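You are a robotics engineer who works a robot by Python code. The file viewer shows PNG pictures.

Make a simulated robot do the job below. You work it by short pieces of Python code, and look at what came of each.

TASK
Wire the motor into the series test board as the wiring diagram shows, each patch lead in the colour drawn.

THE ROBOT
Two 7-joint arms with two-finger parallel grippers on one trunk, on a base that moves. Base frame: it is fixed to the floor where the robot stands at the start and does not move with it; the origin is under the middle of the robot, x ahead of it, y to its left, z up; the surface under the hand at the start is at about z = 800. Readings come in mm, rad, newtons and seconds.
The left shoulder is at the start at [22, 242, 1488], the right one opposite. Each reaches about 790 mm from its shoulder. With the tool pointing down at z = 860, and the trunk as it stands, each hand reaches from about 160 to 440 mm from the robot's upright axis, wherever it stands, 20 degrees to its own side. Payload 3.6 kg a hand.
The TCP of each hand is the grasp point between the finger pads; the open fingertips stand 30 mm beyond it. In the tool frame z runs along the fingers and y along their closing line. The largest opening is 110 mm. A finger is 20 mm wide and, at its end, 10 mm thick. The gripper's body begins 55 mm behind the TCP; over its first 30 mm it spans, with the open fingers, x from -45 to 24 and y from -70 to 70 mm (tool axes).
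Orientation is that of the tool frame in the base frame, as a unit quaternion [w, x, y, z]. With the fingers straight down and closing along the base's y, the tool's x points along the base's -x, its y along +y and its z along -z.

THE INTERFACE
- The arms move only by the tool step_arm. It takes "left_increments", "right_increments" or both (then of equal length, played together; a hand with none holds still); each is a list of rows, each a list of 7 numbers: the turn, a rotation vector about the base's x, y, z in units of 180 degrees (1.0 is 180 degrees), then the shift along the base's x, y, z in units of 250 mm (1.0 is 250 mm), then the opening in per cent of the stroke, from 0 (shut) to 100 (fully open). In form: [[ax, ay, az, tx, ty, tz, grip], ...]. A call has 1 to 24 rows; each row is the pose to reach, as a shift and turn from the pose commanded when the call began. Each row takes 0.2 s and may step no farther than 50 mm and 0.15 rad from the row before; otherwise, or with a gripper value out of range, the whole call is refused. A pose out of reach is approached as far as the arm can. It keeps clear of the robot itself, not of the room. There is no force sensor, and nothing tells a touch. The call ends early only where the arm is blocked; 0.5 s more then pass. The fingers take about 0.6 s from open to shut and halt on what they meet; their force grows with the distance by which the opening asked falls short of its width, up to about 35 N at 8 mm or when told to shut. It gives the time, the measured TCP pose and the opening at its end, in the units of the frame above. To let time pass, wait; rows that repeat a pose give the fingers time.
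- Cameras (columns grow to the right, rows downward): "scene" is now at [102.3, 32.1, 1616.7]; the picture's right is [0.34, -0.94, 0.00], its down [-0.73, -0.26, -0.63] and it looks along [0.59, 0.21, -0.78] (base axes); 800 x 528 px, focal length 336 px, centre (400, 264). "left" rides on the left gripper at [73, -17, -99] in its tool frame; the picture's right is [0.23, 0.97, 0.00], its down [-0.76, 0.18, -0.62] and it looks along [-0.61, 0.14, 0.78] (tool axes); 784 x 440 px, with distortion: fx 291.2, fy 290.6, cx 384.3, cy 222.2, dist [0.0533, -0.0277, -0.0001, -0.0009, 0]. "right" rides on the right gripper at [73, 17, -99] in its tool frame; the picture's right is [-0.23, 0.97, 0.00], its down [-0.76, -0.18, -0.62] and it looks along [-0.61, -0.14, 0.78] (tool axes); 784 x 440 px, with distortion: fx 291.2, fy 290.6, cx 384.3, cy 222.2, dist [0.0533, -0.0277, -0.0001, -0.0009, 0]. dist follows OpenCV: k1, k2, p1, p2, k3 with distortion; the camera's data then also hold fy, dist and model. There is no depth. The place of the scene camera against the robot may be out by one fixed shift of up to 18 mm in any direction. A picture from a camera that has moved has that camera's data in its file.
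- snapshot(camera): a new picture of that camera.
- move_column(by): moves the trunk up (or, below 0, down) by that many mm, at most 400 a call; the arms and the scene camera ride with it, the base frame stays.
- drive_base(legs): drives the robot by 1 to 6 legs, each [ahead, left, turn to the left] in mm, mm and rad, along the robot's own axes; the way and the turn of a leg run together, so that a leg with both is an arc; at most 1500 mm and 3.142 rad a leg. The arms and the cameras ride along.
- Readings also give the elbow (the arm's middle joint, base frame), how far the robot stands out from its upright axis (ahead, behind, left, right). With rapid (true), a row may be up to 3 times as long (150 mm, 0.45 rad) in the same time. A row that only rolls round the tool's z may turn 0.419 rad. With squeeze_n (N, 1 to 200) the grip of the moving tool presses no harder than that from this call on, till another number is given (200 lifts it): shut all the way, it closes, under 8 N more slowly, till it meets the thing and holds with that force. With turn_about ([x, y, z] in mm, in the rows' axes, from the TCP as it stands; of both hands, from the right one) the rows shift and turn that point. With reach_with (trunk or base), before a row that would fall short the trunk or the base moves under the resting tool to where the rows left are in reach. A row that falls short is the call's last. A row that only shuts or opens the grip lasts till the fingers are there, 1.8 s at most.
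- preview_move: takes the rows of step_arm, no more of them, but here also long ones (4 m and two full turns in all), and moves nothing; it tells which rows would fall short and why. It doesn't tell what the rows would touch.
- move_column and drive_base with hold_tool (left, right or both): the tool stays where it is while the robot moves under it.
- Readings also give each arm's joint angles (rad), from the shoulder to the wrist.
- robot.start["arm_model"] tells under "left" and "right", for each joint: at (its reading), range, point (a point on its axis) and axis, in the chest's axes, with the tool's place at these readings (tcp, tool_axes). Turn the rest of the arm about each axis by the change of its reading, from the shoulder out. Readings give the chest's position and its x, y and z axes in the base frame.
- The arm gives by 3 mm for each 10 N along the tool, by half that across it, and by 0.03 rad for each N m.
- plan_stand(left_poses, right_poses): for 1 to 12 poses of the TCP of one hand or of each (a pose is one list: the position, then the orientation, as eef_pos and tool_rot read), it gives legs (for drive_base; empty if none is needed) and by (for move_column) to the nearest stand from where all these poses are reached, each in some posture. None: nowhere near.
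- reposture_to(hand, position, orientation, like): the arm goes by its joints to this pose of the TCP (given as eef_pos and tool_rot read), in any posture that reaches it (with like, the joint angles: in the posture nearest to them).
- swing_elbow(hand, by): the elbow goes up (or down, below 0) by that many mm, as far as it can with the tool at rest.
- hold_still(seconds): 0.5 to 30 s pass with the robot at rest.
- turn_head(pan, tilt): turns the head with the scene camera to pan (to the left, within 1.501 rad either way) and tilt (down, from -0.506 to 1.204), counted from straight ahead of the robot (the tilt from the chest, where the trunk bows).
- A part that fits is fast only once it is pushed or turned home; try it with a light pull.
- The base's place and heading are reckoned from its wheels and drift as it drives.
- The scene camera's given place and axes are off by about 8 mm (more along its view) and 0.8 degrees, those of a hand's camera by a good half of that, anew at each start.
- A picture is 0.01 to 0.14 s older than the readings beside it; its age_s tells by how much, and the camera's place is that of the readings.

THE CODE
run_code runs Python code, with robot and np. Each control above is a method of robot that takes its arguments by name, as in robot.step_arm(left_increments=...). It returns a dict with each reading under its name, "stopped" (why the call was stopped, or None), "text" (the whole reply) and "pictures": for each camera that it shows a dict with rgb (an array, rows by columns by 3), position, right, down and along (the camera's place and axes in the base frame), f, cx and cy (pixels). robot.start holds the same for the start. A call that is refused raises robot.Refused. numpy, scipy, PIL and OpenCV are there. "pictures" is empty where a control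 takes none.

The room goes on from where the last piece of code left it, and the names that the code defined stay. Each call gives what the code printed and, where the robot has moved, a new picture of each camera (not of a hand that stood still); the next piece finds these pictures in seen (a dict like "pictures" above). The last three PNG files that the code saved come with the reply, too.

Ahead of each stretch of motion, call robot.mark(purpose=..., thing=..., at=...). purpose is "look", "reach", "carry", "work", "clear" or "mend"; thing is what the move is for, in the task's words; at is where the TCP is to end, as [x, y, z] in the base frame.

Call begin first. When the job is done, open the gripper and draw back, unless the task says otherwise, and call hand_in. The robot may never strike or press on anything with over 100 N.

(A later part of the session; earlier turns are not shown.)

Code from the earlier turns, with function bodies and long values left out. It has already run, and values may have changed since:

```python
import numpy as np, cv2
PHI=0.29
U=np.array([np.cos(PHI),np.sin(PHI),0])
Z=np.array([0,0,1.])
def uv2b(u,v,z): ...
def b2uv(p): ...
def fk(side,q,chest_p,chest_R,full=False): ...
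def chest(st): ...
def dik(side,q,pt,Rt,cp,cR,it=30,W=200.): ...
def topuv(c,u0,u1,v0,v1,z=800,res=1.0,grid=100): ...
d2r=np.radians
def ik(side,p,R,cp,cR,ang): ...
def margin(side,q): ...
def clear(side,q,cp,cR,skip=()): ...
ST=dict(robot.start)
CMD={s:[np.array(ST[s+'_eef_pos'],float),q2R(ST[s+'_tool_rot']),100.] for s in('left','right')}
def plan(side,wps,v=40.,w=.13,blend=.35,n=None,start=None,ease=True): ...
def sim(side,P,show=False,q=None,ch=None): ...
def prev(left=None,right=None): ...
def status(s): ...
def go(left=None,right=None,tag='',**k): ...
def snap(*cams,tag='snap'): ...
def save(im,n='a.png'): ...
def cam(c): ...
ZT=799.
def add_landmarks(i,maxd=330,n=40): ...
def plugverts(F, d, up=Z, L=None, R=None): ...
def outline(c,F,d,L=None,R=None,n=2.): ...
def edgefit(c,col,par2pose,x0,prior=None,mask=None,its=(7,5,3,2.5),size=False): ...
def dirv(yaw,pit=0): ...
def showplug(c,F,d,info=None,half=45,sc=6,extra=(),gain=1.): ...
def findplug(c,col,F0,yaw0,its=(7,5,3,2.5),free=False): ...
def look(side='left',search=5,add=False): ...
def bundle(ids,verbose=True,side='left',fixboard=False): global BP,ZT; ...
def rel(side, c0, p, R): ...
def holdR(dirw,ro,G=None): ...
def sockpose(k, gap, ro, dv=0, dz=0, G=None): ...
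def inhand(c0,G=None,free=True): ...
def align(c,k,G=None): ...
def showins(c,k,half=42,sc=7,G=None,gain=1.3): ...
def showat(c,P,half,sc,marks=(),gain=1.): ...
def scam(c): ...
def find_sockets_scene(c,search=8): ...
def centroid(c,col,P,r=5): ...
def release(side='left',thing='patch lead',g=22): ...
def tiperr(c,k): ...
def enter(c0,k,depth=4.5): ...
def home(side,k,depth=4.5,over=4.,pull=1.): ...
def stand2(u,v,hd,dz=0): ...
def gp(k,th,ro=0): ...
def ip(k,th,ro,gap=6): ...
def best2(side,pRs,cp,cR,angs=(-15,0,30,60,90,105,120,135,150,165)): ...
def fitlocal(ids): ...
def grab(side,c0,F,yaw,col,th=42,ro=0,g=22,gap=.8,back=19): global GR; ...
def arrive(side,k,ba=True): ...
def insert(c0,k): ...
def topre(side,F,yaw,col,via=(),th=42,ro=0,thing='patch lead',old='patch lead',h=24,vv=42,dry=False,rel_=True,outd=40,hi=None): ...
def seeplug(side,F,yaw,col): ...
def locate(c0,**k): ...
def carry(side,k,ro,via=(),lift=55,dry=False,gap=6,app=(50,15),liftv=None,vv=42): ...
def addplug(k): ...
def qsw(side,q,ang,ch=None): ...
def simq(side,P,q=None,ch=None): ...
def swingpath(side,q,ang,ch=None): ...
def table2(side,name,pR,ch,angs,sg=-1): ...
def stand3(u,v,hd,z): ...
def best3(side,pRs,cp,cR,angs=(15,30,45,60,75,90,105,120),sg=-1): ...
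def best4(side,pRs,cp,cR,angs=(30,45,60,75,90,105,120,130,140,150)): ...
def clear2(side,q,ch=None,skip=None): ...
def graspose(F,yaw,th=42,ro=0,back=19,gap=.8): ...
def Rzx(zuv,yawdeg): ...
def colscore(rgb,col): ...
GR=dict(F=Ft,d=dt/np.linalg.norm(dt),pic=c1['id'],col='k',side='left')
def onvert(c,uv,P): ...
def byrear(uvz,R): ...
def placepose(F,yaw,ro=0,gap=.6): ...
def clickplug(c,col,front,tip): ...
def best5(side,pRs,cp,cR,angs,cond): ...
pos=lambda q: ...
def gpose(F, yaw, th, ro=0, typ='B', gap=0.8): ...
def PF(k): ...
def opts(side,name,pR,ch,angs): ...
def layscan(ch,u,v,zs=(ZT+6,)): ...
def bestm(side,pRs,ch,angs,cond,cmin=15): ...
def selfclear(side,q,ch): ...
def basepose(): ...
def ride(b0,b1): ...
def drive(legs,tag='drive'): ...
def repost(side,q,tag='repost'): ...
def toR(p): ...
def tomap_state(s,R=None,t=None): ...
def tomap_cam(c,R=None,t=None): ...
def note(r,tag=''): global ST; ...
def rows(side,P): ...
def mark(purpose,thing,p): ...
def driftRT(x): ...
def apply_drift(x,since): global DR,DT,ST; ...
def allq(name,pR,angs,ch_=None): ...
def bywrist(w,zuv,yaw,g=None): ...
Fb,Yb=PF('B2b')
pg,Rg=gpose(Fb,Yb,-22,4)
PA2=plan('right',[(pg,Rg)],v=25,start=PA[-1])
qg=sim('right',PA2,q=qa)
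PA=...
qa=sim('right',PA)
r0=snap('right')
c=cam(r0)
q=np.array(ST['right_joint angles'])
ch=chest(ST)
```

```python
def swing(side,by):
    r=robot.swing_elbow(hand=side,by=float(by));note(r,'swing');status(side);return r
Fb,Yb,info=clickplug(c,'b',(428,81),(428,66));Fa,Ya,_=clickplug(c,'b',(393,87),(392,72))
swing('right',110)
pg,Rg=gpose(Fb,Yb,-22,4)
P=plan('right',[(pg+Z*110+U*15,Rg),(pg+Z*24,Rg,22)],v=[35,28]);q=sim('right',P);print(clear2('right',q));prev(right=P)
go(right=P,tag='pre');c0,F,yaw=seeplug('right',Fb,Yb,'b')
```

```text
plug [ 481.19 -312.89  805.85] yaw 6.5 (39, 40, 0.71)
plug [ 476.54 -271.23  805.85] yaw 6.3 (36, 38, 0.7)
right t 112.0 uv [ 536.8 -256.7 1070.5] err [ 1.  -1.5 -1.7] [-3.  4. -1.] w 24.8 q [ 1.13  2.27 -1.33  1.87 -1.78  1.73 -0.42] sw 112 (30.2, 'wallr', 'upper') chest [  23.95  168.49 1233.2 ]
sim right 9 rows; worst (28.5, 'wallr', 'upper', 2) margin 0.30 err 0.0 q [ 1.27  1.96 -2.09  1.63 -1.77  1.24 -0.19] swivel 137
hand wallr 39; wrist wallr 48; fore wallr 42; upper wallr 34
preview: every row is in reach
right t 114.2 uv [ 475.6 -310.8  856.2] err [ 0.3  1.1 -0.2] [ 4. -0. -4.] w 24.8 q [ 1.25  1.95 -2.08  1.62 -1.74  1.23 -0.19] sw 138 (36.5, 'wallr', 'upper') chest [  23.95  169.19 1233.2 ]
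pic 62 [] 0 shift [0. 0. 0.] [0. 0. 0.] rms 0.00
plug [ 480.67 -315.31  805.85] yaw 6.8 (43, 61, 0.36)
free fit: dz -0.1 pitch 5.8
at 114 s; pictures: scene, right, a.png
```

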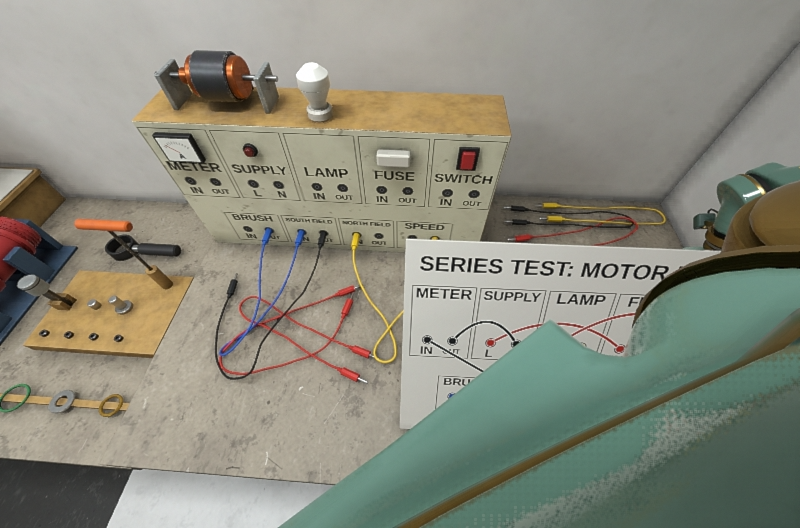

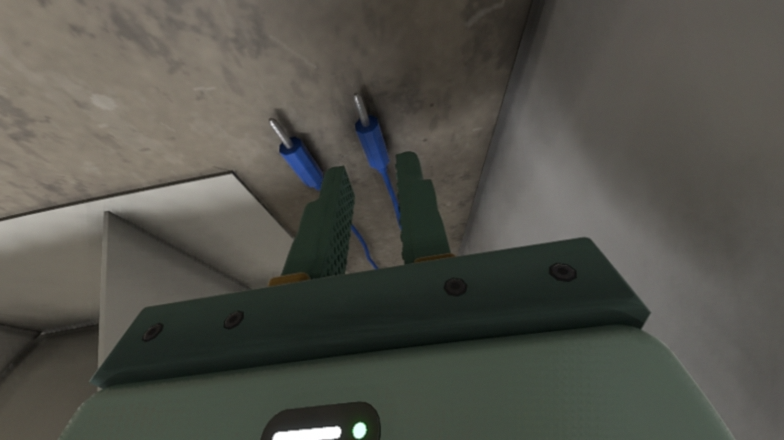

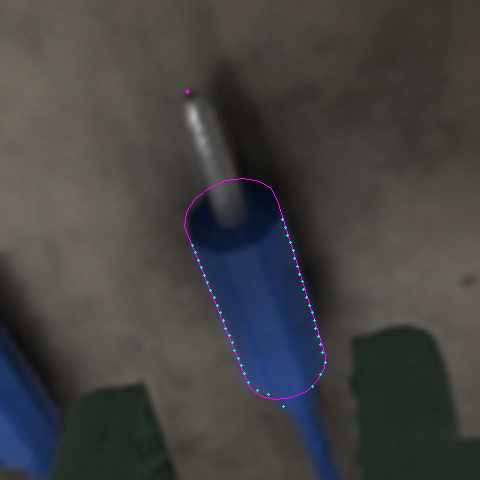

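```python
c0=grab('right',c0,F,yaw,'b',th=-22,ro=4,g=20,gap=1.1,back=8)
def byrear(uvz,R,g=None): return uv2b(*uvz)-R@(GR['F']-GR['d']*40),R,g
p,R,_=CMD['right']
WL=[(p+Z*90+U*18,R),bywrist((565,-265,1250),(-.12,0,-1),15),bywrist((470,-200,1450),(.45,-.1,-.88),45),byrear((520,-170,1425),Rzx((.7,-.1,-.7),75))]
PL1=plan('right',WL,v=[28,36,36,36],w=.14);q1=sim('right',PL1,True)
WC=[byrear((510,120,1425),Rzx((.6,.4,-.7),135)),byrear((420,270,1425),Rzx((.35,.6,-.72),195)),byrear((283,268,1410),Rzx((0,.55,-.83),255))]
PC=plan('right',WC,v=34,w=.14,start=PL1[-1]);q2=sim('right',PC,True,q=q1);print(selfclear('right',q2,chest(ST)))
```

```text
right t 115.7 uv [ 475.6 -313.1  832.9] err [ 1.7  1.6 -0.4] [ 0. -0. -5.] w 11.1 q [ 1.27  1.89 -2.18  1.57 -1.7   1.14 -0.17] sw 142 (37.6, 'wallr', 'hand') chest [  23.95  169.29 1233.1 ]
pic 62 [] 18 shift [ 0.24 -0.   -0.14] [ 1.25 -0.23  0.46]
pic 63 [] 12 shift [-0.24  0.    0.17] [-1.58  0.2  -0.46]
plug moved [-1.14  2.25  0.  ] in tool [14.15 -2.06 23.37] [ 0.92 -0.06 -0.38] (15, 1.03) corner over table 9.1
0 [ 476. -314.  848.] [ 1.25  1.93 -2.11  1.6  -1.73  1.19 -0.19] 140 (37.0, 'wallr', 'hand')
1 [ 482. -314.  874.] [ 1.21  1.98 -2.    1.64 -1.77  1.29 -0.23] 136 (35.3, 'wallr', 'upper')
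2 [ 487. -314.  901.] [ 1.17  2.03 -1.9   1.67 -1.79  1.38 -0.26] 133 (33.2, 'wallr', 'upper')
3 [ 495. -310.  929.] [ 1.14  2.07 -1.79  1.71 -1.81  1.47 -0.3 ] 130 (32.3, 'wallr', 'upper')
4 [ 505. -301.  959.] [ 1.14  2.14 -1.7   1.76 -1.82  1.51 -0.35] 125 (30.1, 'wallr', 'upper')
5 [ 516. -290.  990.] [ 1.13  2.19 -1.59  1.81 -1.81  1.55 -0.39] 122 (29.4, 'wallr', 'upper')
6 [ 527. -279. 1021.] [ 1.13  2.23 -1.5   1.84 -1.79  1.6  -0.44] 118 (29.4, 'wallr', 'upper')
7 [ 537. -269. 1053.] [ 1.14  2.27 -1.4   1.86 -1.77  1.64 -0.49] 114 (29.8, 'wallr', 'upper')
8 [ 543. -261. 1085.] [ 1.13  2.32 -1.3   1.91 -1.78  1.66 -0.53] 112 (31.4, 'wallr', 'upper')
9 [ 546. -253. 1119.] [ 1.13  2.38 -1.2   1.97 -1.79  1.67 -0.57] 109 (33.9, 'wallr', 'upper')
10 [ 548. -246. 1153.] [ 1.13  2.43 -1.1   2.01 -1.8   1.67 -0.63] 107 (36.8, 'wallr', 'upper')
11 [ 550. -239. 1187.] [ 1.14  2.47 -1.    2.04 -1.79  1.68 -0.7 ] 104 (39.7, 'wallr', 'upper')
12 [ 552. -232. 1221.] [ 1.14  2.51 -0.91  2.05 -1.78  1.68 -0.77] 102 (42.5, 'wallr', 'upper')
13 [ 552. -224. 1254.] [ 1.16  2.54 -0.82  2.06 -1.76  1.68 -0.85] 99 (44.8, 'wallr', 'upper')
14 [ 549. -214. 1286.] [ 1.18  2.55 -0.72  2.06 -1.76  1.71 -0.93] 94 (44.7, 'wallr', 'upper')
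15 [ 543. -203. 1318.] [ 1.18  2.55 -0.61  2.05 -1.78  1.78 -1.01] 91 (46.4, 'wallr', 'upper')
16 [ 533. -190. 1349.] [ 1.17  2.55 -0.5   2.04 -1.79  1.84 -1.1 ] 87 (48.4, 'wallr', 'upper')
17 [ 523. -176. 1379.] [ 1.16  2.55 -0.38  2.03 -1.8   1.9  -1.18] 84 (51.3, 'wallr', 'upper')
18 [ 512. -163. 1409.] [ 1.13  2.55 -0.27  1.99 -1.81  1.96 -1.28] 80 (55.3, 'wallr', 'upper')
19 [ 502. -150. 1440.] [ 1.09  2.55 -0.15  1.95 -1.81  2.   -1.37] 76 (60.2, 'wallr', 'upper')
20 [ 497. -144. 1454.] [ 1.08  2.55 -0.1   1.92 -1.82  2.03 -1.41] 75 (62.8, 'wallr', 'upper')
sim right 21 rows; worst (29.4, 'wallr', 'upper', 5) margin 0.02 err 1.1 q [ 1.08  2.55 -0.1   1.92 -1.82  2.03 -1.41] swivel 75
0 [ 496. -126. 1453.] [ 1.06  2.53 -0.06  1.94 -1.8   2.02 -1.41] 75 (62.8, 'wallr', 'upper')
1 [ 493.  -94. 1453.] [ 1.03  2.49  0.02  1.98 -1.75  2.   -1.4 ] 76 (63.9, 'wallr', 'upper')
2 [ 490.  -61. 1452.] [ 0.97  2.45  0.11  2.   -1.7   1.97 -1.38] 79 (67.0, 'wallr', 'upper')
3 [ 487.  -29. 1452.] [ 0.91  2.42  0.2   2.02 -1.65  1.93 -1.37] 84 (72.3, 'wallr', 'upper')
4 [ 484.    4. 1451.] [ 0.83  2.4   0.29  2.02 -1.6   1.87 -1.35] 90 (80.0, 'wallr', 'upper')
5 [ 481.   36. 1451.] [ 0.74  2.38  0.38  2.03 -1.55  1.81 -1.34] 98 (90.1, 'wallr', 'upper')
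6 [ 477.   68. 1450.] [ 0.65  2.38  0.46  2.02 -1.5   1.74 -1.34] 106 (102.1, 'wallr', 'upper')
7 [ 472.   97. 1450.] [ 0.57  2.38  0.54  2.01 -1.45  1.68 -1.36] 112 (114.1, 'wallr', 'upper')
8 [ 464.  123. 1449.] [ 0.5   2.39  0.61  2.01 -1.4   1.62 -1.39] 117 (125.6, 'wallr', 'upper')
9 [ 454.  147. 1448.] [ 0.44  2.4   0.67  2.   -1.37  1.56 -1.45] 122 (136.3, 'wallr', 'upper')
10 [ 441.  167. 1447.] [ 0.38  2.41  0.73  2.   -1.33  1.52 -1.51] 126 (146.2, 'wallr', 'upper')
11 [ 428.  187. 1446.] [ 0.33  2.43  0.79  2.   -1.29  1.47 -1.59] 130 (156.5, 'wallr', 'upper')
12 [ 415.  206. 1446.] [ 0.28  2.45  0.85  1.99 -1.25  1.44 -1.67] 133 (168.4, 'wallr', 'upper')
13 [ 401.  222. 1444.] [ 0.23  2.47  0.9   1.97 -1.22  1.41 -1.76] 135 (171.5, 'card', 'upper')
14 [ 388.  234. 1443.] [ 0.19  2.48  0.95  1.96 -1.18  1.39 -1.86] 136 (171.5, 'card', 'upper')
15 [ 375.  241. 1442.] [ 0.16  2.48  1.    1.96 -1.16  1.38 -1.97] 136 (171.5, 'card', 'upper')
16 [ 362.  243. 1441.] [ 0.14  2.47  1.04  1.96 -1.13  1.39 -2.08] 136 (171.5, 'card', 'upper')
17 [ 348.  241. 1439.] [ 0.12  2.46  1.09  1.97 -1.1   1.4  -2.2 ] 135 (171.5, 'card', 'upper')
18 [ 335.  239. 1437.] [ 0.1   2.45  1.13  1.97 -1.07  1.42 -2.32] 134 (171.5, 'card', 'upper')
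19 [ 322.  237. 1436.] [ 0.08  2.44  1.17  1.97 -1.05  1.44 -2.44] 134 (171.5, 'card', 'upper')
20 [ 308.  234. 1434.] [ 0.05  2.44  1.22  1.97 -1.02  1.46 -2.56] 134 (171.5, 'card', 'upper')
21 [ 295.  232. 1432.] [ 0.03  2.45  1.26  1.96 -0.99  1.49 -2.68] 135 (171.5, 'card', 'upper')
22 [ 282.  230. 1431.] [ 0.01  2.46  1.3   1.95 -0.97  1.52 -2.8 ] 135 (171.5, 'card', 'upper')
23 [ 276.  229. 1430.] [-0.    2.47  1.32  1.95 -0.96  1.53 -2.85] 136 (171.5, 'card', 'upper')
sim right 24 rows; worst (62.8, 'wallr', 'upper', 0) margin 0.04 err 0.0 q [-0.    2.47  1.32  1.95 -0.96  1.53 -2.85] swivel 136
43
at 116 s; pictures: scene, right, a.png
```

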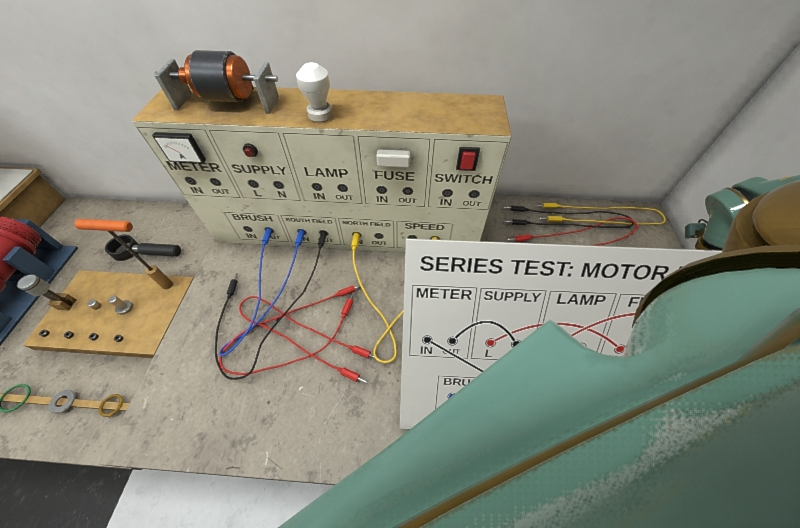

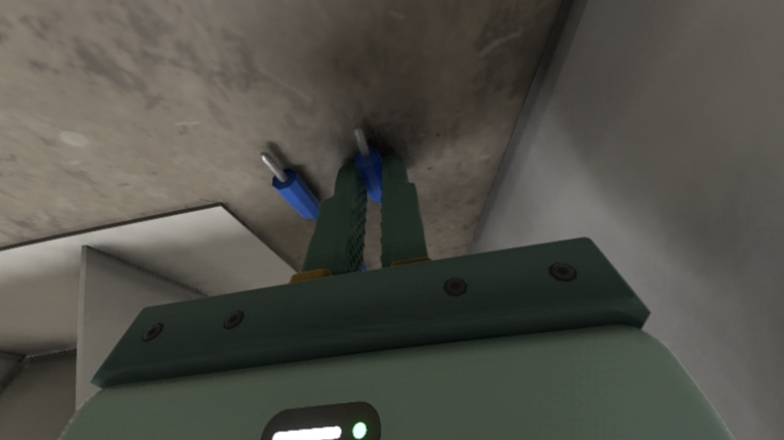

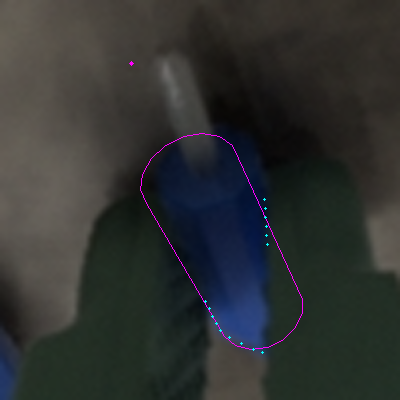

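```python
GR['F']=np.array([15.3,0,23.4]);GR['d']=np.array([np.cos(d2r(22)),0,-np.sin(d2r(22))])
p,R,_=CMD['right'];ch=chest(ST)
for zw in(1270,1310):
    W=[(p+Z*90+U*18,R),bywrist((560,-260,1230),(-.1,0,-1),15),bywrist((540,-110,zw),(.45,0,-.88),45),bywrist((500,60,zw+50),(.5,.35,-.8),85),bywrist((430,130,1490),(.6,.55,-.58),130),byrear((430,275,1425),Rzx((.35,.7,-.6),185)),byrear((283,275,1405),Rzx((0,.6,-.8),250))]
    P=plan('right',W,v=36,w=.14);print(zw);q=sim('right',P,zw==1270);print(selfclear('right',q,ch))
```

```text
1270
0 [ 477. -314.  852.] [ 1.24  1.94 -2.09  1.61 -1.74  1.21 -0.2 ] 139 (37.0, 'wallr', 'hand')
1 [ 484. -314.  887.] [ 1.19  2.   -1.95  1.66 -1.78  1.33 -0.24] 135 (34.1, 'wallr', 'upper')
2 [ 492. -311.  920.] [ 1.15  2.06 -1.83  1.69 -1.81  1.45 -0.29] 131 (32.8, 'wallr', 'upper')
3 [ 503. -301.  951.] [ 1.15  2.13 -1.72  1.76 -1.82  1.49 -0.33] 126 (29.9, 'wallr', 'upper')
4 [ 516. -288.  981.] [ 1.15  2.18 -1.62  1.82 -1.81  1.52 -0.36] 122 (28.4, 'wallr', 'upper')
5 [ 529. -273. 1010.] [ 1.16  2.23 -1.53  1.86 -1.8   1.55 -0.4 ] 117 (27.7, 'wallr', 'upper')
6 [ 542. -256. 1034.] [ 1.18  2.25 -1.45  1.89 -1.78  1.56 -0.41] 114 (27.0, 'wallr', 'upper')
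7 [ 556. -234. 1050.] [ 1.19  2.25 -1.38  1.97 -1.83  1.54 -0.39] 111 (26.9, 'wallr', 'upper')
8 [ 570. -209. 1061.] [ 1.21  2.24 -1.33  2.05 -1.89  1.5  -0.35] 108 (26.8, 'wallr', 'upper')
9 [ 584. -184. 1071.] [ 1.22  2.22 -1.28  2.11 -1.95  1.46 -0.32] 106 (27.2, 'wallr', 'upper')
10 [ 599. -159. 1081.] [ 1.22  2.18 -1.23  2.17 -2.02  1.42 -0.29] 104 (28.1, 'wallr', 'upper')
11 [ 610. -132. 1091.] [ 1.23  2.15 -1.19  2.22 -2.09  1.39 -0.26] 102 (29.6, 'wallr', 'upper')
12 [ 617. -103. 1101.] [ 1.23  2.11 -1.15  2.28 -2.17  1.37 -0.23] 101 (31.6, 'wallr', 'upper')
13 [ 619.  -73. 1111.] [ 1.22  2.06 -1.09  2.3  -2.18  1.39 -0.26] 99 (36.0, 'wallr', 'upper')
14 [ 617.  -40. 1121.] [ 1.21  1.99 -1.02  2.34 -2.2   1.42 -0.29] 97 (41.8, 'wallr', 'upper')
15 [ 612.   -7. 1131.] [ 1.19  1.92 -0.95  2.36 -2.22  1.47 -0.32] 94 (49.9, 'wallr', 'upper')
16 [ 608.   27. 1140.] [ 1.18  1.82 -0.87  2.38 -2.26  1.54 -0.37] 91 (51.2, 'board', 'hand')
17 [ 603.   60. 1150.] [ 1.16  1.71 -0.79  2.38 -2.31  1.62 -0.43] 87 (59.6, 'board', 'hand')
18 [ 598.   90. 1164.] [ 1.18  1.59 -0.72  2.38 -2.36  1.73 -0.53] 81 (73.4, 'board', 'hand')
19 [ 593.  116. 1182.] [ 1.23  1.47 -0.68  2.36 -2.4   1.85 -0.65] 76 (91.5, 'board', 'hand')
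20 [ 586.  139. 1205.] [ 1.33  1.35 -0.7   2.35 -2.51  2.   -0.77] 71 (102.7, 'card', 'upper')
21 [ 580.  158. 1231.] [ 1.46  1.25 -0.74  2.33 -2.59  2.11 -0.89] 68 (106.1, 'card', 'upper')
22 [ 572.  174. 1262.] [ 1.59  1.17 -0.79  2.3  -2.63  2.2  -1.  ] 66 (115.0, 'card', 'upper')
23 [ 565.  190. 1292.] [ 1.71  1.1  -0.84  2.26 -2.66  2.25 -1.11] 66 (122.7, 'card', 'upper')
24 [ 558.  205. 1323.] [ 1.82  1.03 -0.88  2.21 -2.67  2.27 -1.2 ] 66 (131.8, 'card', 'upper')
25 [ 548.  220. 1352.] [ 1.91  0.96 -0.91  2.16 -2.67  2.29 -1.29] 67 (141.0, 'card', 'upper')
26 [ 532.  231. 1375.] [ 1.98  0.91 -0.92  2.13 -2.65  2.29 -1.36] 68 (148.1, 'card', 'upper')
27 [ 508.  238. 1393.] [ 2.04  0.86 -0.91  2.11 -2.59  2.29 -1.45] 68 (152.9, 'card', 'upper')
28 [ 479.  243. 1407.] [ 2.09  0.82 -0.89  2.1  -2.52  2.3  -1.53] 68 (157.7, 'card', 'upper')
29 [ 449.  246. 1420.] [ 2.14  0.77 -0.87  2.09 -2.46  2.31 -1.6 ] 70 (162.9, 'card', 'upper')
30 [ 421.  249. 1431.] [ 2.18  0.72 -0.85  2.07 -2.39  2.32 -1.67] 71 (165.6, 'card', 'upper')
31 [ 398.  250. 1437.] [ 2.21  0.68 -0.83  2.06 -2.33  2.31 -1.75] 72 (167.3, 'card', 'upper')
32 [ 379.  250. 1439.] [ 2.22  0.65 -0.81  2.05 -2.27  2.3  -1.84] 73 (168.3, 'card', 'upper')
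33 [ 364.  248. 1438.] [ 2.22  0.63 -0.79  2.05 -2.21  2.28 -1.92] 73 (168.6, 'card', 'upper')
34 [ 350.  247. 1435.] [ 2.22  0.62 -0.78  2.05 -2.16  2.27 -2.01] 73 (169.0, 'card', 'upper')
35 [ 336.  245. 1433.] [ 2.23  0.59 -0.76  2.05 -2.1   2.26 -2.11] 74 (169.6, 'card', 'upper')
36 [ 322.  243. 1431.] [ 2.23  0.57 -0.76  2.04 -2.05  2.26 -2.2 ] 75 (170.3, 'card', 'upper')
37 [ 308.  241. 1429.] [ 2.24  0.54 -0.75  2.03 -2.    2.26 -2.29] 77 (171.2, 'card', 'upper')
38 [ 294.  239. 1427.] [ 2.25  0.52 -0.75  2.02 -1.95  2.25 -2.39] 79 (171.5, 'card', 'upper')
39 [ 280.  237. 1425.] [ 2.27  0.48 -0.75  2.01 -1.91  2.26 -2.48] 82 (171.5, 'card', 'upper')
40 [ 274.  236. 1424.] [ 2.28  0.47 -0.76  2.   -1.89  2.26 -2.53] 83 (171.5, 'card', 'upper')
sim right 41 rows; worst (26.8, 'wallr', 'upper', 8) margin 0.13 err 0.0 q [ 2.28  0.47 -0.76  2.   -1.89  2.26 -2.53] swivel 83
26
1310
sim right 40 rows; worst (27.2, 'wallr', 'upper', 6) margin 0.12 err 0.0 q [ 2.24  0.44 -0.71  2.   -1.96  2.33 -2.55] swivel 80
26
at 116 s; pictures: none, as the robot has not moved
```

```python
W=[(p+Z*90+U*18,R),bywrist((555,-260,1250),(-.1,0,-1),15),bywrist((535,-110,1300),(.08,0,-1),45),bywrist((500,45,1350),(.12,.42,-.9),85),bywrist((445,105,1495),(.35,.72,-.58),130),byrear((440,300,1430),Rzx((.15,.72,-.66),185))]
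P=plan('right',W,v=34,w=.14);q=sim('right',P);print([b2uv(x[0]+x[1]@(GR['F']-GR['d']*40)).round() for x in P[8::4]]);prev(right=P)
FP=uv2b(232,375,0);YP=PHI+d2r(268);pp,Rp=placepose(FP,YP,gap=.8)
W2=[byrear((292,305,1410),Rzx((-.12,.6,-.8),245)),byrear((287,305,1335),Rzx((-.1,.5,-.85),255)),byrear((280,440,1250),Rzx((-.05,.5,-.85),262)),byrear((255,520,1080),Rzx((0,.45,-.9),268)),byrear((236,455,900),Rp),(pp+Z*25,Rp),(pp,Rp)]
P2=plan('right',W2,v=[24,22,28,34,32,28,12],w=.14,start=P[-1]);q2=sim('right',P2,True,q=q)
qq=q;sc_l=[]
for x in P2: qq,_=dik('right',qq,x[0],x[1],*ch);sc_l.append(selfclear('right',qq,ch))
print(sc_l)
```

```text
sim right 33 rows; worst (28.4, 'wallr', 'upper', 7) margin 0.16 err 0.0 q [ 2.18  0.67 -0.86  1.86 -2.12  2.14 -1.8 ] swivel 65
[array([ 517., -231., 1036.]), array([ 536., -111., 1075.]), array([ 532.,   22., 1109.]), array([ 531.,  136., 1168.]), array([ 541.,  209., 1276.]), array([ 516.,  270., 1376.]), array([ 440.,  300., 1430.])]
preview: every row is in reach
0 [ 403.  273. 1451.] [ 2.18  0.66 -0.85  1.87 -2.09  2.14 -1.84] 65 (166.5, 'card', 'upper')
1 [ 385.  272. 1448.] [ 2.18  0.64 -0.83  1.89 -2.05  2.13 -1.92] 66 (166.8, 'card', 'upper')
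2 [ 367.  271. 1445.] [ 2.18  0.62 -0.82  1.9  -2.    2.12 -2.01] 67 (167.3, 'card', 'upper')
3 [ 349.  270. 1442.] [ 2.19  0.59 -0.81  1.9  -1.96  2.12 -2.09] 68 (168.0, 'card', 'upper')
4 [ 331.  269. 1439.] [ 2.2   0.56 -0.81  1.91 -1.91  2.12 -2.18] 70 (168.8, 'card', 'upper')
5 [ 313.  268. 1436.] [ 2.21  0.53 -0.8   1.91 -1.87  2.12 -2.27] 72 (169.8, 'card', 'upper')
6 [ 296.  267. 1431.] [ 2.21  0.49 -0.8   1.91 -1.84  2.12 -2.36] 75 (170.7, 'card', 'upper')
7 [ 287.  267. 1419.] [ 2.2   0.47 -0.81  1.94 -1.81  2.11 -2.43] 77 (170.6, 'card', 'upper')
8 [ 284.  267. 1400.] [ 2.18  0.47 -0.82  1.99 -1.81  2.11 -2.46] 78 (169.3, 'card', 'upper')
9 [ 284.  268. 1379.] [ 2.14  0.48 -0.84  2.04 -1.81  2.09 -2.5 ] 79 (167.7, 'card', 'upper')
10 [ 283.  275. 1359.] [ 2.12  0.47 -0.87  2.07 -1.82  2.07 -2.54] 81 (166.6, 'card', 'upper')
11 [ 282.  292. 1343.] [ 2.09  0.44 -0.91  2.09 -1.86  2.04 -2.54] 82 (165.6, 'card', 'upper')
12 [ 281.  315. 1328.] [ 2.06  0.4  -0.96  2.07 -1.91  2.   -2.56] 84 (164.9, 'card', 'upper')
13 [ 280.  338. 1313.] [ 2.04  0.36 -1.02  2.05 -1.96  1.95 -2.57] 85 (163.9, 'card', 'upper')
14 [ 279.  361. 1298.] [ 2.02  0.32 -1.07  2.02 -2.01  1.91 -2.59] 86 (162.5, 'card', 'upper')
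15 [ 278.  383. 1281.] [ 1.99  0.27 -1.12  2.   -2.05  1.87 -2.6 ] 87 (160.5, 'card', 'upper')
16 [ 276.  402. 1260.] [ 1.96  0.24 -1.18  1.98 -2.1   1.83 -2.61] 88 (158.0, 'card', 'upper')
17 [ 272.  419. 1235.] [ 1.93  0.2  -1.23  1.95 -2.15  1.79 -2.62] 88 (155.1, 'card', 'upper')
18 [ 268.  434. 1206.] [ 1.89  0.16 -1.29  1.94 -2.19  1.75 -2.62] 89 (149.6, 'card', 'upper')
19 [ 264.  449. 1176.] [ 1.85  0.12 -1.35  1.91 -2.24  1.71 -2.62] 89 (143.3, 'card', 'upper')
20 [ 260.  462. 1146.] [ 1.81  0.08 -1.41  1.88 -2.29  1.67 -2.62] 90 (137.0, 'card', 'upper')
21 [ 256.  470. 1117.] [ 1.76  0.05 -1.47  1.86 -2.33  1.64 -2.62] 90 (128.7, 'card', 'upper')
22 [ 252.  471. 1087.] [ 1.72  0.03 -1.52  1.86 -2.37  1.61 -2.6 ] 90 (118.4, 'card', 'upper')
23 [ 249.  466. 1058.] [ 1.67  0.03 -1.57  1.87 -2.42  1.59 -2.56] 90 (106.5, 'card', 'upper')
24 [ 246.  456. 1028.] [ 1.62  0.04 -1.62  1.9  -2.48  1.57 -2.52] 89 (93.1, 'card', 'upper')
25 [243. 446. 999.] [ 1.58  0.04 -1.68  1.92 -2.53  1.55 -2.48] 89 (78.1, 'card', 'fore')
26 [239. 435. 970.] [ 1.53  0.05 -1.73  1.94 -2.59  1.53 -2.45] 89 (60.0, 'card', 'fore')
27 [236. 425. 941.] [ 1.48  0.05 -1.78  1.94 -2.64  1.51 -2.41] 88 (41.3, 'card', 'fore')
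28 [234. 412. 914.] [ 1.43  0.06 -1.84  1.95 -2.7   1.49 -2.38] 88 (21.6, 'card', 'fore')
29 [233. 399. 890.] [ 1.38  0.08 -1.88  1.96 -2.77  1.47 -2.35] 87 (2.0, 'card', 'fore')
30 [233. 386. 867.] [ 1.34  0.1  -1.93  1.96 -2.83  1.44 -2.31] 87 (-17.1, 'card', 'fore')
31 [232. 380. 851.] [ 1.33  0.09 -1.98  1.95 -2.84  1.39 -2.26] 88 (-22.6, 'card', 'fore')
32 [232. 380. 839.] [ 1.34  0.08 -2.02  1.92 -2.84  1.35 -2.22] 90 (-23.6, 'card', 'fore')
33 [232. 380. 834.] [ 1.34  0.07 -2.04  1.91 -2.84  1.33 -2.2 ] 91 (-23.5, 'card', 'fore')
sim right 34 rows; worst (-23.6, 'card', 'fore', 32) margin 0.02 err 1.6 q [ 1.34  0.07 -2.04  1.91 -2.84  1.33 -2.2 ] swivel 91
[115, 99, 85, 72, 61, 52, 44, 36, 26, 18, 12, 6, 3, 5, 12, 22, 35, 50, 58, 65, 76, 86, 94, 92, 87, 82, 77, 72, 66, 60, 53, 51, 53, 53]
at 116 s; pictures: scene
```

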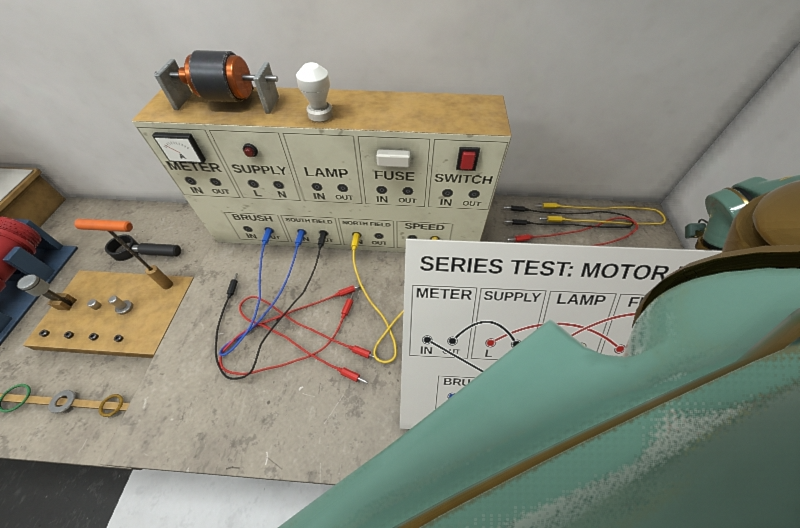

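```python
import inspect
r=snap('scene','right','left')
print(type(r))
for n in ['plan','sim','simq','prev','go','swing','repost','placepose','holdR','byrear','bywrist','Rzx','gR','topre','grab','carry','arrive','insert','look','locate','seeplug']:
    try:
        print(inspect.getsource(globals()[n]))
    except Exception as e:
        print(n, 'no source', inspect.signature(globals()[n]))
```

```text
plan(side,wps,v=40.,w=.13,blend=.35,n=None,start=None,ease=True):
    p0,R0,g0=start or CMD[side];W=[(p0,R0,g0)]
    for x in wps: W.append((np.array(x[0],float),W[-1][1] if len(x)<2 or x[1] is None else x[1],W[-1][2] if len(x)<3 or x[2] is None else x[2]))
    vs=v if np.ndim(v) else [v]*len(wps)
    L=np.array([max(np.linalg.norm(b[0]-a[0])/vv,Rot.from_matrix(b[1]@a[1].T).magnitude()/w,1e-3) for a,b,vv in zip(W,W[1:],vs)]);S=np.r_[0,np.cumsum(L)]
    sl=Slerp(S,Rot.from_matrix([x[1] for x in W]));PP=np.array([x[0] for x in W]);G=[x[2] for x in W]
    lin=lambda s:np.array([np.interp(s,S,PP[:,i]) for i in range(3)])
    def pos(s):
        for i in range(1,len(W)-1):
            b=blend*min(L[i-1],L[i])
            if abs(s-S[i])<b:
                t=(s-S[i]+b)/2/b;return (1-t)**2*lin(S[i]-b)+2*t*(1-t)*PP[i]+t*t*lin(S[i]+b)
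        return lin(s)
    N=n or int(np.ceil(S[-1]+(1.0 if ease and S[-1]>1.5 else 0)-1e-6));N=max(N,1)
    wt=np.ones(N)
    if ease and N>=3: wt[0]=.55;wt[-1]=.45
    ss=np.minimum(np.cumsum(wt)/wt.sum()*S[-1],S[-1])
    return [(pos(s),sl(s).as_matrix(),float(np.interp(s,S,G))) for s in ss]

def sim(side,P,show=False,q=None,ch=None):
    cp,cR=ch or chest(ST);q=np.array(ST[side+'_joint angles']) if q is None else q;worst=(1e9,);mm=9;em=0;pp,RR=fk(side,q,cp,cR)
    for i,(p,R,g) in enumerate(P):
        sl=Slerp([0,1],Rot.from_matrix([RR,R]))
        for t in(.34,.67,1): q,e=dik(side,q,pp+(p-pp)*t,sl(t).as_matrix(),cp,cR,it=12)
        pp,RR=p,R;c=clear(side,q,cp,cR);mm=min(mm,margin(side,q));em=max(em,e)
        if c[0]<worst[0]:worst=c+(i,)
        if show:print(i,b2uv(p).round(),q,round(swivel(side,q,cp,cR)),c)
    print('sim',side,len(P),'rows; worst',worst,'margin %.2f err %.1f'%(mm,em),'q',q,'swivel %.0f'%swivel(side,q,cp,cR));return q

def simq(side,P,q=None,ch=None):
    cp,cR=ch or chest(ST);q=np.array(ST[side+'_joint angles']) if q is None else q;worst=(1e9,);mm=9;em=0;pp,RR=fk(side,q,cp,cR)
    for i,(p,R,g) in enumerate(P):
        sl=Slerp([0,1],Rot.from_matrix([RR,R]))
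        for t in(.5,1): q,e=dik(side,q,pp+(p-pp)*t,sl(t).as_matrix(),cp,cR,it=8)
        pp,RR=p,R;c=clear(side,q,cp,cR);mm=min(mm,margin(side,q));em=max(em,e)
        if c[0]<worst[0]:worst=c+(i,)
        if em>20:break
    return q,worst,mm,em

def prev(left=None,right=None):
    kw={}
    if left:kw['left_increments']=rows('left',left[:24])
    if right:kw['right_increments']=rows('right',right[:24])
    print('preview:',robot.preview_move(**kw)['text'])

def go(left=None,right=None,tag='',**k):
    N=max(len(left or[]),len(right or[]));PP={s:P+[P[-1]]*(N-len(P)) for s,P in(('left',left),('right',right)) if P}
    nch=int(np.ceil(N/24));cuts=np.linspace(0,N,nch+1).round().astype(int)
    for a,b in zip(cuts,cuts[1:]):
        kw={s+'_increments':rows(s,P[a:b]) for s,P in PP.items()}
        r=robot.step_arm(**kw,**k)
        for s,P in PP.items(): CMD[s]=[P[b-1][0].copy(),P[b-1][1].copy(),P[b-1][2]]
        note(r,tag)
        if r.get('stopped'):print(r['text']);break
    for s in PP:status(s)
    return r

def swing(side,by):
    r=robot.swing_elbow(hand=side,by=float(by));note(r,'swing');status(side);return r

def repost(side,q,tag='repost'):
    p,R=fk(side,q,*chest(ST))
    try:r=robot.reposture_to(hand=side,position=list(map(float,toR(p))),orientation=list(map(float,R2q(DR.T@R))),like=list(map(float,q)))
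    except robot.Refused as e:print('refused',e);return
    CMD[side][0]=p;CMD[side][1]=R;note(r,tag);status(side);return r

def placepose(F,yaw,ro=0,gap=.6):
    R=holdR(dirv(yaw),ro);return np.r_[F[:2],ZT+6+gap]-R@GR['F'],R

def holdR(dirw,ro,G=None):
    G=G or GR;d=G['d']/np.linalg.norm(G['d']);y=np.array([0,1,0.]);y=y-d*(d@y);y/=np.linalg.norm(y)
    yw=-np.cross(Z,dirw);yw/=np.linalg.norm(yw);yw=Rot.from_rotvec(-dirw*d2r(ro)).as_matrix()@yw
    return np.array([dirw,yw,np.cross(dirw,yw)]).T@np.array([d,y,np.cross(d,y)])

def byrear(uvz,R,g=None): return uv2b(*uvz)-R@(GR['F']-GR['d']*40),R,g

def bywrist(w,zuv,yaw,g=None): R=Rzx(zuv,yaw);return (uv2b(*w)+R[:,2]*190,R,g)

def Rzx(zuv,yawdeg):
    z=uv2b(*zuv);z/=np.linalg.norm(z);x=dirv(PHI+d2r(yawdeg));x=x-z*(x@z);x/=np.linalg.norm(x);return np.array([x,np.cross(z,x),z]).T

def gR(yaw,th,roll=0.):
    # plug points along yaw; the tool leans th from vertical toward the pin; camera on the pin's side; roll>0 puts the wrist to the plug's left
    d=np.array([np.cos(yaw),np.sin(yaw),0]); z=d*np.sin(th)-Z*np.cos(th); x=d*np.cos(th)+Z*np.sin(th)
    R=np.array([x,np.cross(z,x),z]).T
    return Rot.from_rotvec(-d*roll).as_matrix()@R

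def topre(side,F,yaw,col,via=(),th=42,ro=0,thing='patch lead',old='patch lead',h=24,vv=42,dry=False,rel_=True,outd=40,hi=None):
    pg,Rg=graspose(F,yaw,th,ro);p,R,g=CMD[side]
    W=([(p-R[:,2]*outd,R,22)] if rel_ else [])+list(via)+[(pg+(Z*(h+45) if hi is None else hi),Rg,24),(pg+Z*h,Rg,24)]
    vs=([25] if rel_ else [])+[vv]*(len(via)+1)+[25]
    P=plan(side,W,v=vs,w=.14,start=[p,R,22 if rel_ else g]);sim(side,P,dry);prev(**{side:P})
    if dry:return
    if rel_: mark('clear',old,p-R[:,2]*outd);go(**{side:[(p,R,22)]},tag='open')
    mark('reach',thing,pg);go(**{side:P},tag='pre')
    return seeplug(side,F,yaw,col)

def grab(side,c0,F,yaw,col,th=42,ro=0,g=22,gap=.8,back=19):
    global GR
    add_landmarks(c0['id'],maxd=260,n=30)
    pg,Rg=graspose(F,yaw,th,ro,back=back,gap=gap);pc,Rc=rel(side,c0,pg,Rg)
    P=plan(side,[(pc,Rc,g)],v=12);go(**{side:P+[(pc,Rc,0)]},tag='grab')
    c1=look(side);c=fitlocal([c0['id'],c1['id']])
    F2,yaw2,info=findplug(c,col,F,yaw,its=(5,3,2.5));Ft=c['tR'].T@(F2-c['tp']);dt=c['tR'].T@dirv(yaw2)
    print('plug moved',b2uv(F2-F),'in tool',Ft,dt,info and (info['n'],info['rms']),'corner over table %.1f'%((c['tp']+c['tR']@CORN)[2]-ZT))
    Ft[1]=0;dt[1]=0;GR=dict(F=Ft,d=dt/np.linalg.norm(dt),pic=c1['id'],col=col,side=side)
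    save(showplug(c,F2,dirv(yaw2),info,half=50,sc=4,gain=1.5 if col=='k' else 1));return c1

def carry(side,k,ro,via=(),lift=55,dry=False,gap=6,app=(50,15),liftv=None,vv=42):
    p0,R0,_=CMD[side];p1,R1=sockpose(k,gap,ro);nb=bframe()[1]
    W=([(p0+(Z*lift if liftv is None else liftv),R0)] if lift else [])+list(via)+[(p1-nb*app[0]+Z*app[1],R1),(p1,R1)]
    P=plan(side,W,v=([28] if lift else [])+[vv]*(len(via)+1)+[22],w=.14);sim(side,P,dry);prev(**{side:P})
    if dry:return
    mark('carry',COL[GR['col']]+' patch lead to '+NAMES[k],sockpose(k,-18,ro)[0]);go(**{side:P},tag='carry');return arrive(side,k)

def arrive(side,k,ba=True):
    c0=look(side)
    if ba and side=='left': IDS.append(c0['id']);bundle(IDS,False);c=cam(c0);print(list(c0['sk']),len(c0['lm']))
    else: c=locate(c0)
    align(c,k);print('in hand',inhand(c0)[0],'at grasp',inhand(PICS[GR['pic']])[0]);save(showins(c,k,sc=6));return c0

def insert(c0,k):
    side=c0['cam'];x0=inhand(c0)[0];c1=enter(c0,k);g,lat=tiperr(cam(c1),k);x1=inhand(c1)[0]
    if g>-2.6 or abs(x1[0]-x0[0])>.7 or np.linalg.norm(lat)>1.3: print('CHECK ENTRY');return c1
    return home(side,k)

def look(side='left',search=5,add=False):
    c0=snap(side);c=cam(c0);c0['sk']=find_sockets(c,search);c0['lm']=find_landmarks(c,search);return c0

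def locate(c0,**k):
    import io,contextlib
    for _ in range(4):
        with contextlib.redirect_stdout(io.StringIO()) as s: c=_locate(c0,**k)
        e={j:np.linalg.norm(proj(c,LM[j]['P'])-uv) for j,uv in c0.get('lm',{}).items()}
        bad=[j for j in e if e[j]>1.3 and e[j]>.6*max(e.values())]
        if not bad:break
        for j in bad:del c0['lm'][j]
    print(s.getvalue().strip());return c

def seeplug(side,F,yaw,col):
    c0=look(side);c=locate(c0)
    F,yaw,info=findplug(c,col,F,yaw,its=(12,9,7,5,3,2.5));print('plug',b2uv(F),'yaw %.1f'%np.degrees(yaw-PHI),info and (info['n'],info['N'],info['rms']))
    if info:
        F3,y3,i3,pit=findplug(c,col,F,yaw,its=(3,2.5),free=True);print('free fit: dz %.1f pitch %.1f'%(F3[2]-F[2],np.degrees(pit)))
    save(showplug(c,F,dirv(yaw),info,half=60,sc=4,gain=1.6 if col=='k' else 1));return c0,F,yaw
at 116 s; pictures: none, as the robot has not moved
```

```python
s=snap('scene');save(s['rgb']);r=snap('right');save(r['rgb'])
```

```text
at 116 s; pictures: a.png
```

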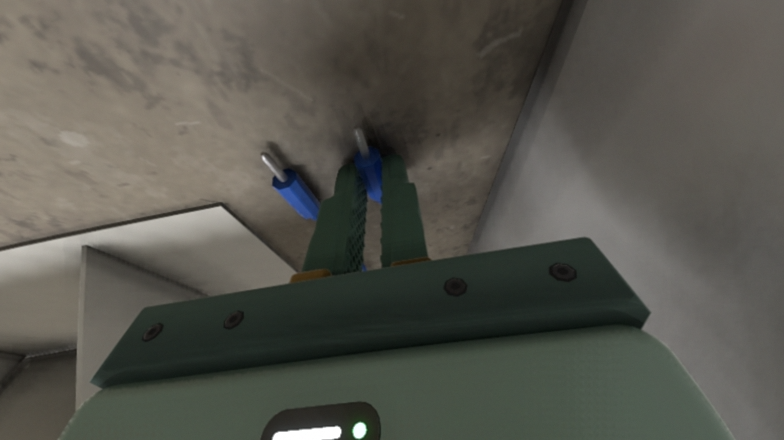

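```python
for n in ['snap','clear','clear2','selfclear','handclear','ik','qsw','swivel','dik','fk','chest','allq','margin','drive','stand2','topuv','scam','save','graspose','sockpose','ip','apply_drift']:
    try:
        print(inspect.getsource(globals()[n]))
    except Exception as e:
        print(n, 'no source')
save(s['rgb'],'sc')
```

```text
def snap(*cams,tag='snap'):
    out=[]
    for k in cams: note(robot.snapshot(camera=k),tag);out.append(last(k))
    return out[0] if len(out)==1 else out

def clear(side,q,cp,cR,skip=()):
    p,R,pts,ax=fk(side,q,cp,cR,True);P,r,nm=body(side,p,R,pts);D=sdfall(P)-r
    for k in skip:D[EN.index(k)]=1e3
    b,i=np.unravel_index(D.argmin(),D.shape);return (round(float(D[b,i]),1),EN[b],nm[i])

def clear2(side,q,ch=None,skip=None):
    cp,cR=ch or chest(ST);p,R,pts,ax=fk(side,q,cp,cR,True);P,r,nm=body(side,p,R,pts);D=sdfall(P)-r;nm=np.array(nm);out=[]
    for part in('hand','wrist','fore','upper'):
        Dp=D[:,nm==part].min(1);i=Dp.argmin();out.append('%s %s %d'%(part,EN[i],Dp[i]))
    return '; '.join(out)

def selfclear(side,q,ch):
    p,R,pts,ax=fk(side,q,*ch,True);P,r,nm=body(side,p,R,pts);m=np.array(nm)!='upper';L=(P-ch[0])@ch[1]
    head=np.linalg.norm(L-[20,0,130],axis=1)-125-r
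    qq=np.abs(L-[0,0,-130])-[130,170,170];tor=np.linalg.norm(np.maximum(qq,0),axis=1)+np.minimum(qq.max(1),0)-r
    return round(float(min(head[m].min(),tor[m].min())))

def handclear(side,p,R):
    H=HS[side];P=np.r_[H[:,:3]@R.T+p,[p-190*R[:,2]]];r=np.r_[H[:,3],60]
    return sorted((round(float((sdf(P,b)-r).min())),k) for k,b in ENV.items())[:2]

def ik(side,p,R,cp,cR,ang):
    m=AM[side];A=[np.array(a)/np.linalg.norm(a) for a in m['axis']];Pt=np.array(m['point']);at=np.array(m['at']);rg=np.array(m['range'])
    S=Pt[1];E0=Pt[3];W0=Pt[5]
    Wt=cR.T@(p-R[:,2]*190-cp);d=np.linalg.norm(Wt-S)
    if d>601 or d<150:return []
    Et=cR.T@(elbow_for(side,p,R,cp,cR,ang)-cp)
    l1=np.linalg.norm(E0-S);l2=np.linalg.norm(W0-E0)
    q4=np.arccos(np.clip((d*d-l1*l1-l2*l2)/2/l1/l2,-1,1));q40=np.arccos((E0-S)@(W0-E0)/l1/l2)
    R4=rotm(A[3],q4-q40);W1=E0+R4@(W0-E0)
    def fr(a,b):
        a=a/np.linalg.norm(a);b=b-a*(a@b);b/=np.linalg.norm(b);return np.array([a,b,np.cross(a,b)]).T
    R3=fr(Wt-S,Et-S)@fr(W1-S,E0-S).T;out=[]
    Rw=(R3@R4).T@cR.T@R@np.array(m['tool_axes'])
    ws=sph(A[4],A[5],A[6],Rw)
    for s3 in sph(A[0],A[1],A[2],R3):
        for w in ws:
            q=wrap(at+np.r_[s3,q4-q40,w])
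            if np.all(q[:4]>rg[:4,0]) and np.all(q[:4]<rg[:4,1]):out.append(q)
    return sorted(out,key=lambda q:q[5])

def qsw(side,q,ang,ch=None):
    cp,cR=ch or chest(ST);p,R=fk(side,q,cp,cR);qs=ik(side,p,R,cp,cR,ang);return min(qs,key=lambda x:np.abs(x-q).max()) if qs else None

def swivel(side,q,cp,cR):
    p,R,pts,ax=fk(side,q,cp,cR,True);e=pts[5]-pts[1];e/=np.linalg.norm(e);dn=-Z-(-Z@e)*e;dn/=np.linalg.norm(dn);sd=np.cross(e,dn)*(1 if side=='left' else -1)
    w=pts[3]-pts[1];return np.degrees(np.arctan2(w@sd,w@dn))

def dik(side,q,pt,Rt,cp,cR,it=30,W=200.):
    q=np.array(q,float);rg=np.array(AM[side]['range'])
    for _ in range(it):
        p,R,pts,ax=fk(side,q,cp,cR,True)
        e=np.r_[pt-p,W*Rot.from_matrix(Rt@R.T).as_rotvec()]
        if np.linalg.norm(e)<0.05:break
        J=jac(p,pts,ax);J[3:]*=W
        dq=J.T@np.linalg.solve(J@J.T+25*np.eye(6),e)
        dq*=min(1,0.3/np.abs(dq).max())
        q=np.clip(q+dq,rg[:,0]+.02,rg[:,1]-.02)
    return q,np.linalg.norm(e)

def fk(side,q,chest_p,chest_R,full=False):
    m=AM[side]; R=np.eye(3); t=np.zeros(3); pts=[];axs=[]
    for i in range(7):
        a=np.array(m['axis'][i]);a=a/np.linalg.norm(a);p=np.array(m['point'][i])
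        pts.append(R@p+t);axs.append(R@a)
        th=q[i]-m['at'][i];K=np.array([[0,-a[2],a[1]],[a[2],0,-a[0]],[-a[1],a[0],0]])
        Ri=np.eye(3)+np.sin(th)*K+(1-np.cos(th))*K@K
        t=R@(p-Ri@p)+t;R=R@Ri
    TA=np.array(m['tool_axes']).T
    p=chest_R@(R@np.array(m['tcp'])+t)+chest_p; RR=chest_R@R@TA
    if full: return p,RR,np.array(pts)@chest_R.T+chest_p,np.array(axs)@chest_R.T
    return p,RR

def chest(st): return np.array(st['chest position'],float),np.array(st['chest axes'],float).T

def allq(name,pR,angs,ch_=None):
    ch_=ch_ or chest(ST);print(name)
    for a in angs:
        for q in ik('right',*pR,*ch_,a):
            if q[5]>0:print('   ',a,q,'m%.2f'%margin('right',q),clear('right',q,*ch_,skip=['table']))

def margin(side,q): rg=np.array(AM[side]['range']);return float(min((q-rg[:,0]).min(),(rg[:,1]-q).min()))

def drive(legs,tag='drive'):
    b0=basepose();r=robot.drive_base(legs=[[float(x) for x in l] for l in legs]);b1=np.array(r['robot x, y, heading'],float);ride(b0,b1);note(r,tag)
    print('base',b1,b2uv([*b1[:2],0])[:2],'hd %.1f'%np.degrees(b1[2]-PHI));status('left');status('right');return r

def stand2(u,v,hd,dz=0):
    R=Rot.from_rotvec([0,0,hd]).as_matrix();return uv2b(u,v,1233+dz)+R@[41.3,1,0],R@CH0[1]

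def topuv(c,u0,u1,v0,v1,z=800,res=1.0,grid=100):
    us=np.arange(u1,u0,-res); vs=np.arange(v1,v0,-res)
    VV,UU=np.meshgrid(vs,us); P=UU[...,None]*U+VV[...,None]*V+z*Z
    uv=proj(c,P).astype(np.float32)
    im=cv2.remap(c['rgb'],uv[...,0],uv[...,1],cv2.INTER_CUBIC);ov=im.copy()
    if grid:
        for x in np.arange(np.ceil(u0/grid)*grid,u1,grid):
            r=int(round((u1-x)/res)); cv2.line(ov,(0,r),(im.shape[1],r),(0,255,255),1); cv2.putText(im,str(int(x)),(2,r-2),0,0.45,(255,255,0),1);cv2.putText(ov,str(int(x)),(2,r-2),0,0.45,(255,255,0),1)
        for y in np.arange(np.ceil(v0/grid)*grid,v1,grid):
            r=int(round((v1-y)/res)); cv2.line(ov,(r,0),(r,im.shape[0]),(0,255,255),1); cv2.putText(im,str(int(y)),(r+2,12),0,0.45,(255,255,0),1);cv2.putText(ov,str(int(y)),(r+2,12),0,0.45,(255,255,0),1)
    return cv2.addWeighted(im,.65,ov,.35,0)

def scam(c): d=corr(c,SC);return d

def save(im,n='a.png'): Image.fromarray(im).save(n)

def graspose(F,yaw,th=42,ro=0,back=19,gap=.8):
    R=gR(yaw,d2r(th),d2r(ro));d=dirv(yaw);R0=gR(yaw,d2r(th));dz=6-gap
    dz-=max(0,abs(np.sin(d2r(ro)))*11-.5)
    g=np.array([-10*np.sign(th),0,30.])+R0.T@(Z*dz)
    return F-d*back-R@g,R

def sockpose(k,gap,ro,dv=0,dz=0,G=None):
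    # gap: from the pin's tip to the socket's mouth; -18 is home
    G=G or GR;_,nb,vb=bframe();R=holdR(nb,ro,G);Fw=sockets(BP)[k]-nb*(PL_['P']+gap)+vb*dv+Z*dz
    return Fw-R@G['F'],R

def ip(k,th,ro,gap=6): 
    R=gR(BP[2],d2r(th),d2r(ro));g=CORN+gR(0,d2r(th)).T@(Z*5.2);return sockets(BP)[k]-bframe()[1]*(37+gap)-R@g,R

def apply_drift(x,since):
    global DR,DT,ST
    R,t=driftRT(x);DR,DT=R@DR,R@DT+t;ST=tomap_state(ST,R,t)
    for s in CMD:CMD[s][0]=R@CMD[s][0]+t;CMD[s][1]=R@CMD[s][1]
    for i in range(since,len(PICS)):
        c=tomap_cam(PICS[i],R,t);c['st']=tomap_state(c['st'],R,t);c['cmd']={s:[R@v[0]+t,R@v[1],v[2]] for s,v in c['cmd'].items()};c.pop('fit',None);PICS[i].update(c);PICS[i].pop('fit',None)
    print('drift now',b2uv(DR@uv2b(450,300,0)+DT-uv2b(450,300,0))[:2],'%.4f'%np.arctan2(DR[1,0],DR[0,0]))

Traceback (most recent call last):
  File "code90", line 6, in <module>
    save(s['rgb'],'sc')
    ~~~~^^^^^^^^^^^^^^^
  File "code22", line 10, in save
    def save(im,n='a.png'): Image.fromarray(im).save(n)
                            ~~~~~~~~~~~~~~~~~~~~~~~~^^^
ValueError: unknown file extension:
at 116 s; pictures: none, as the robot has not moved
```

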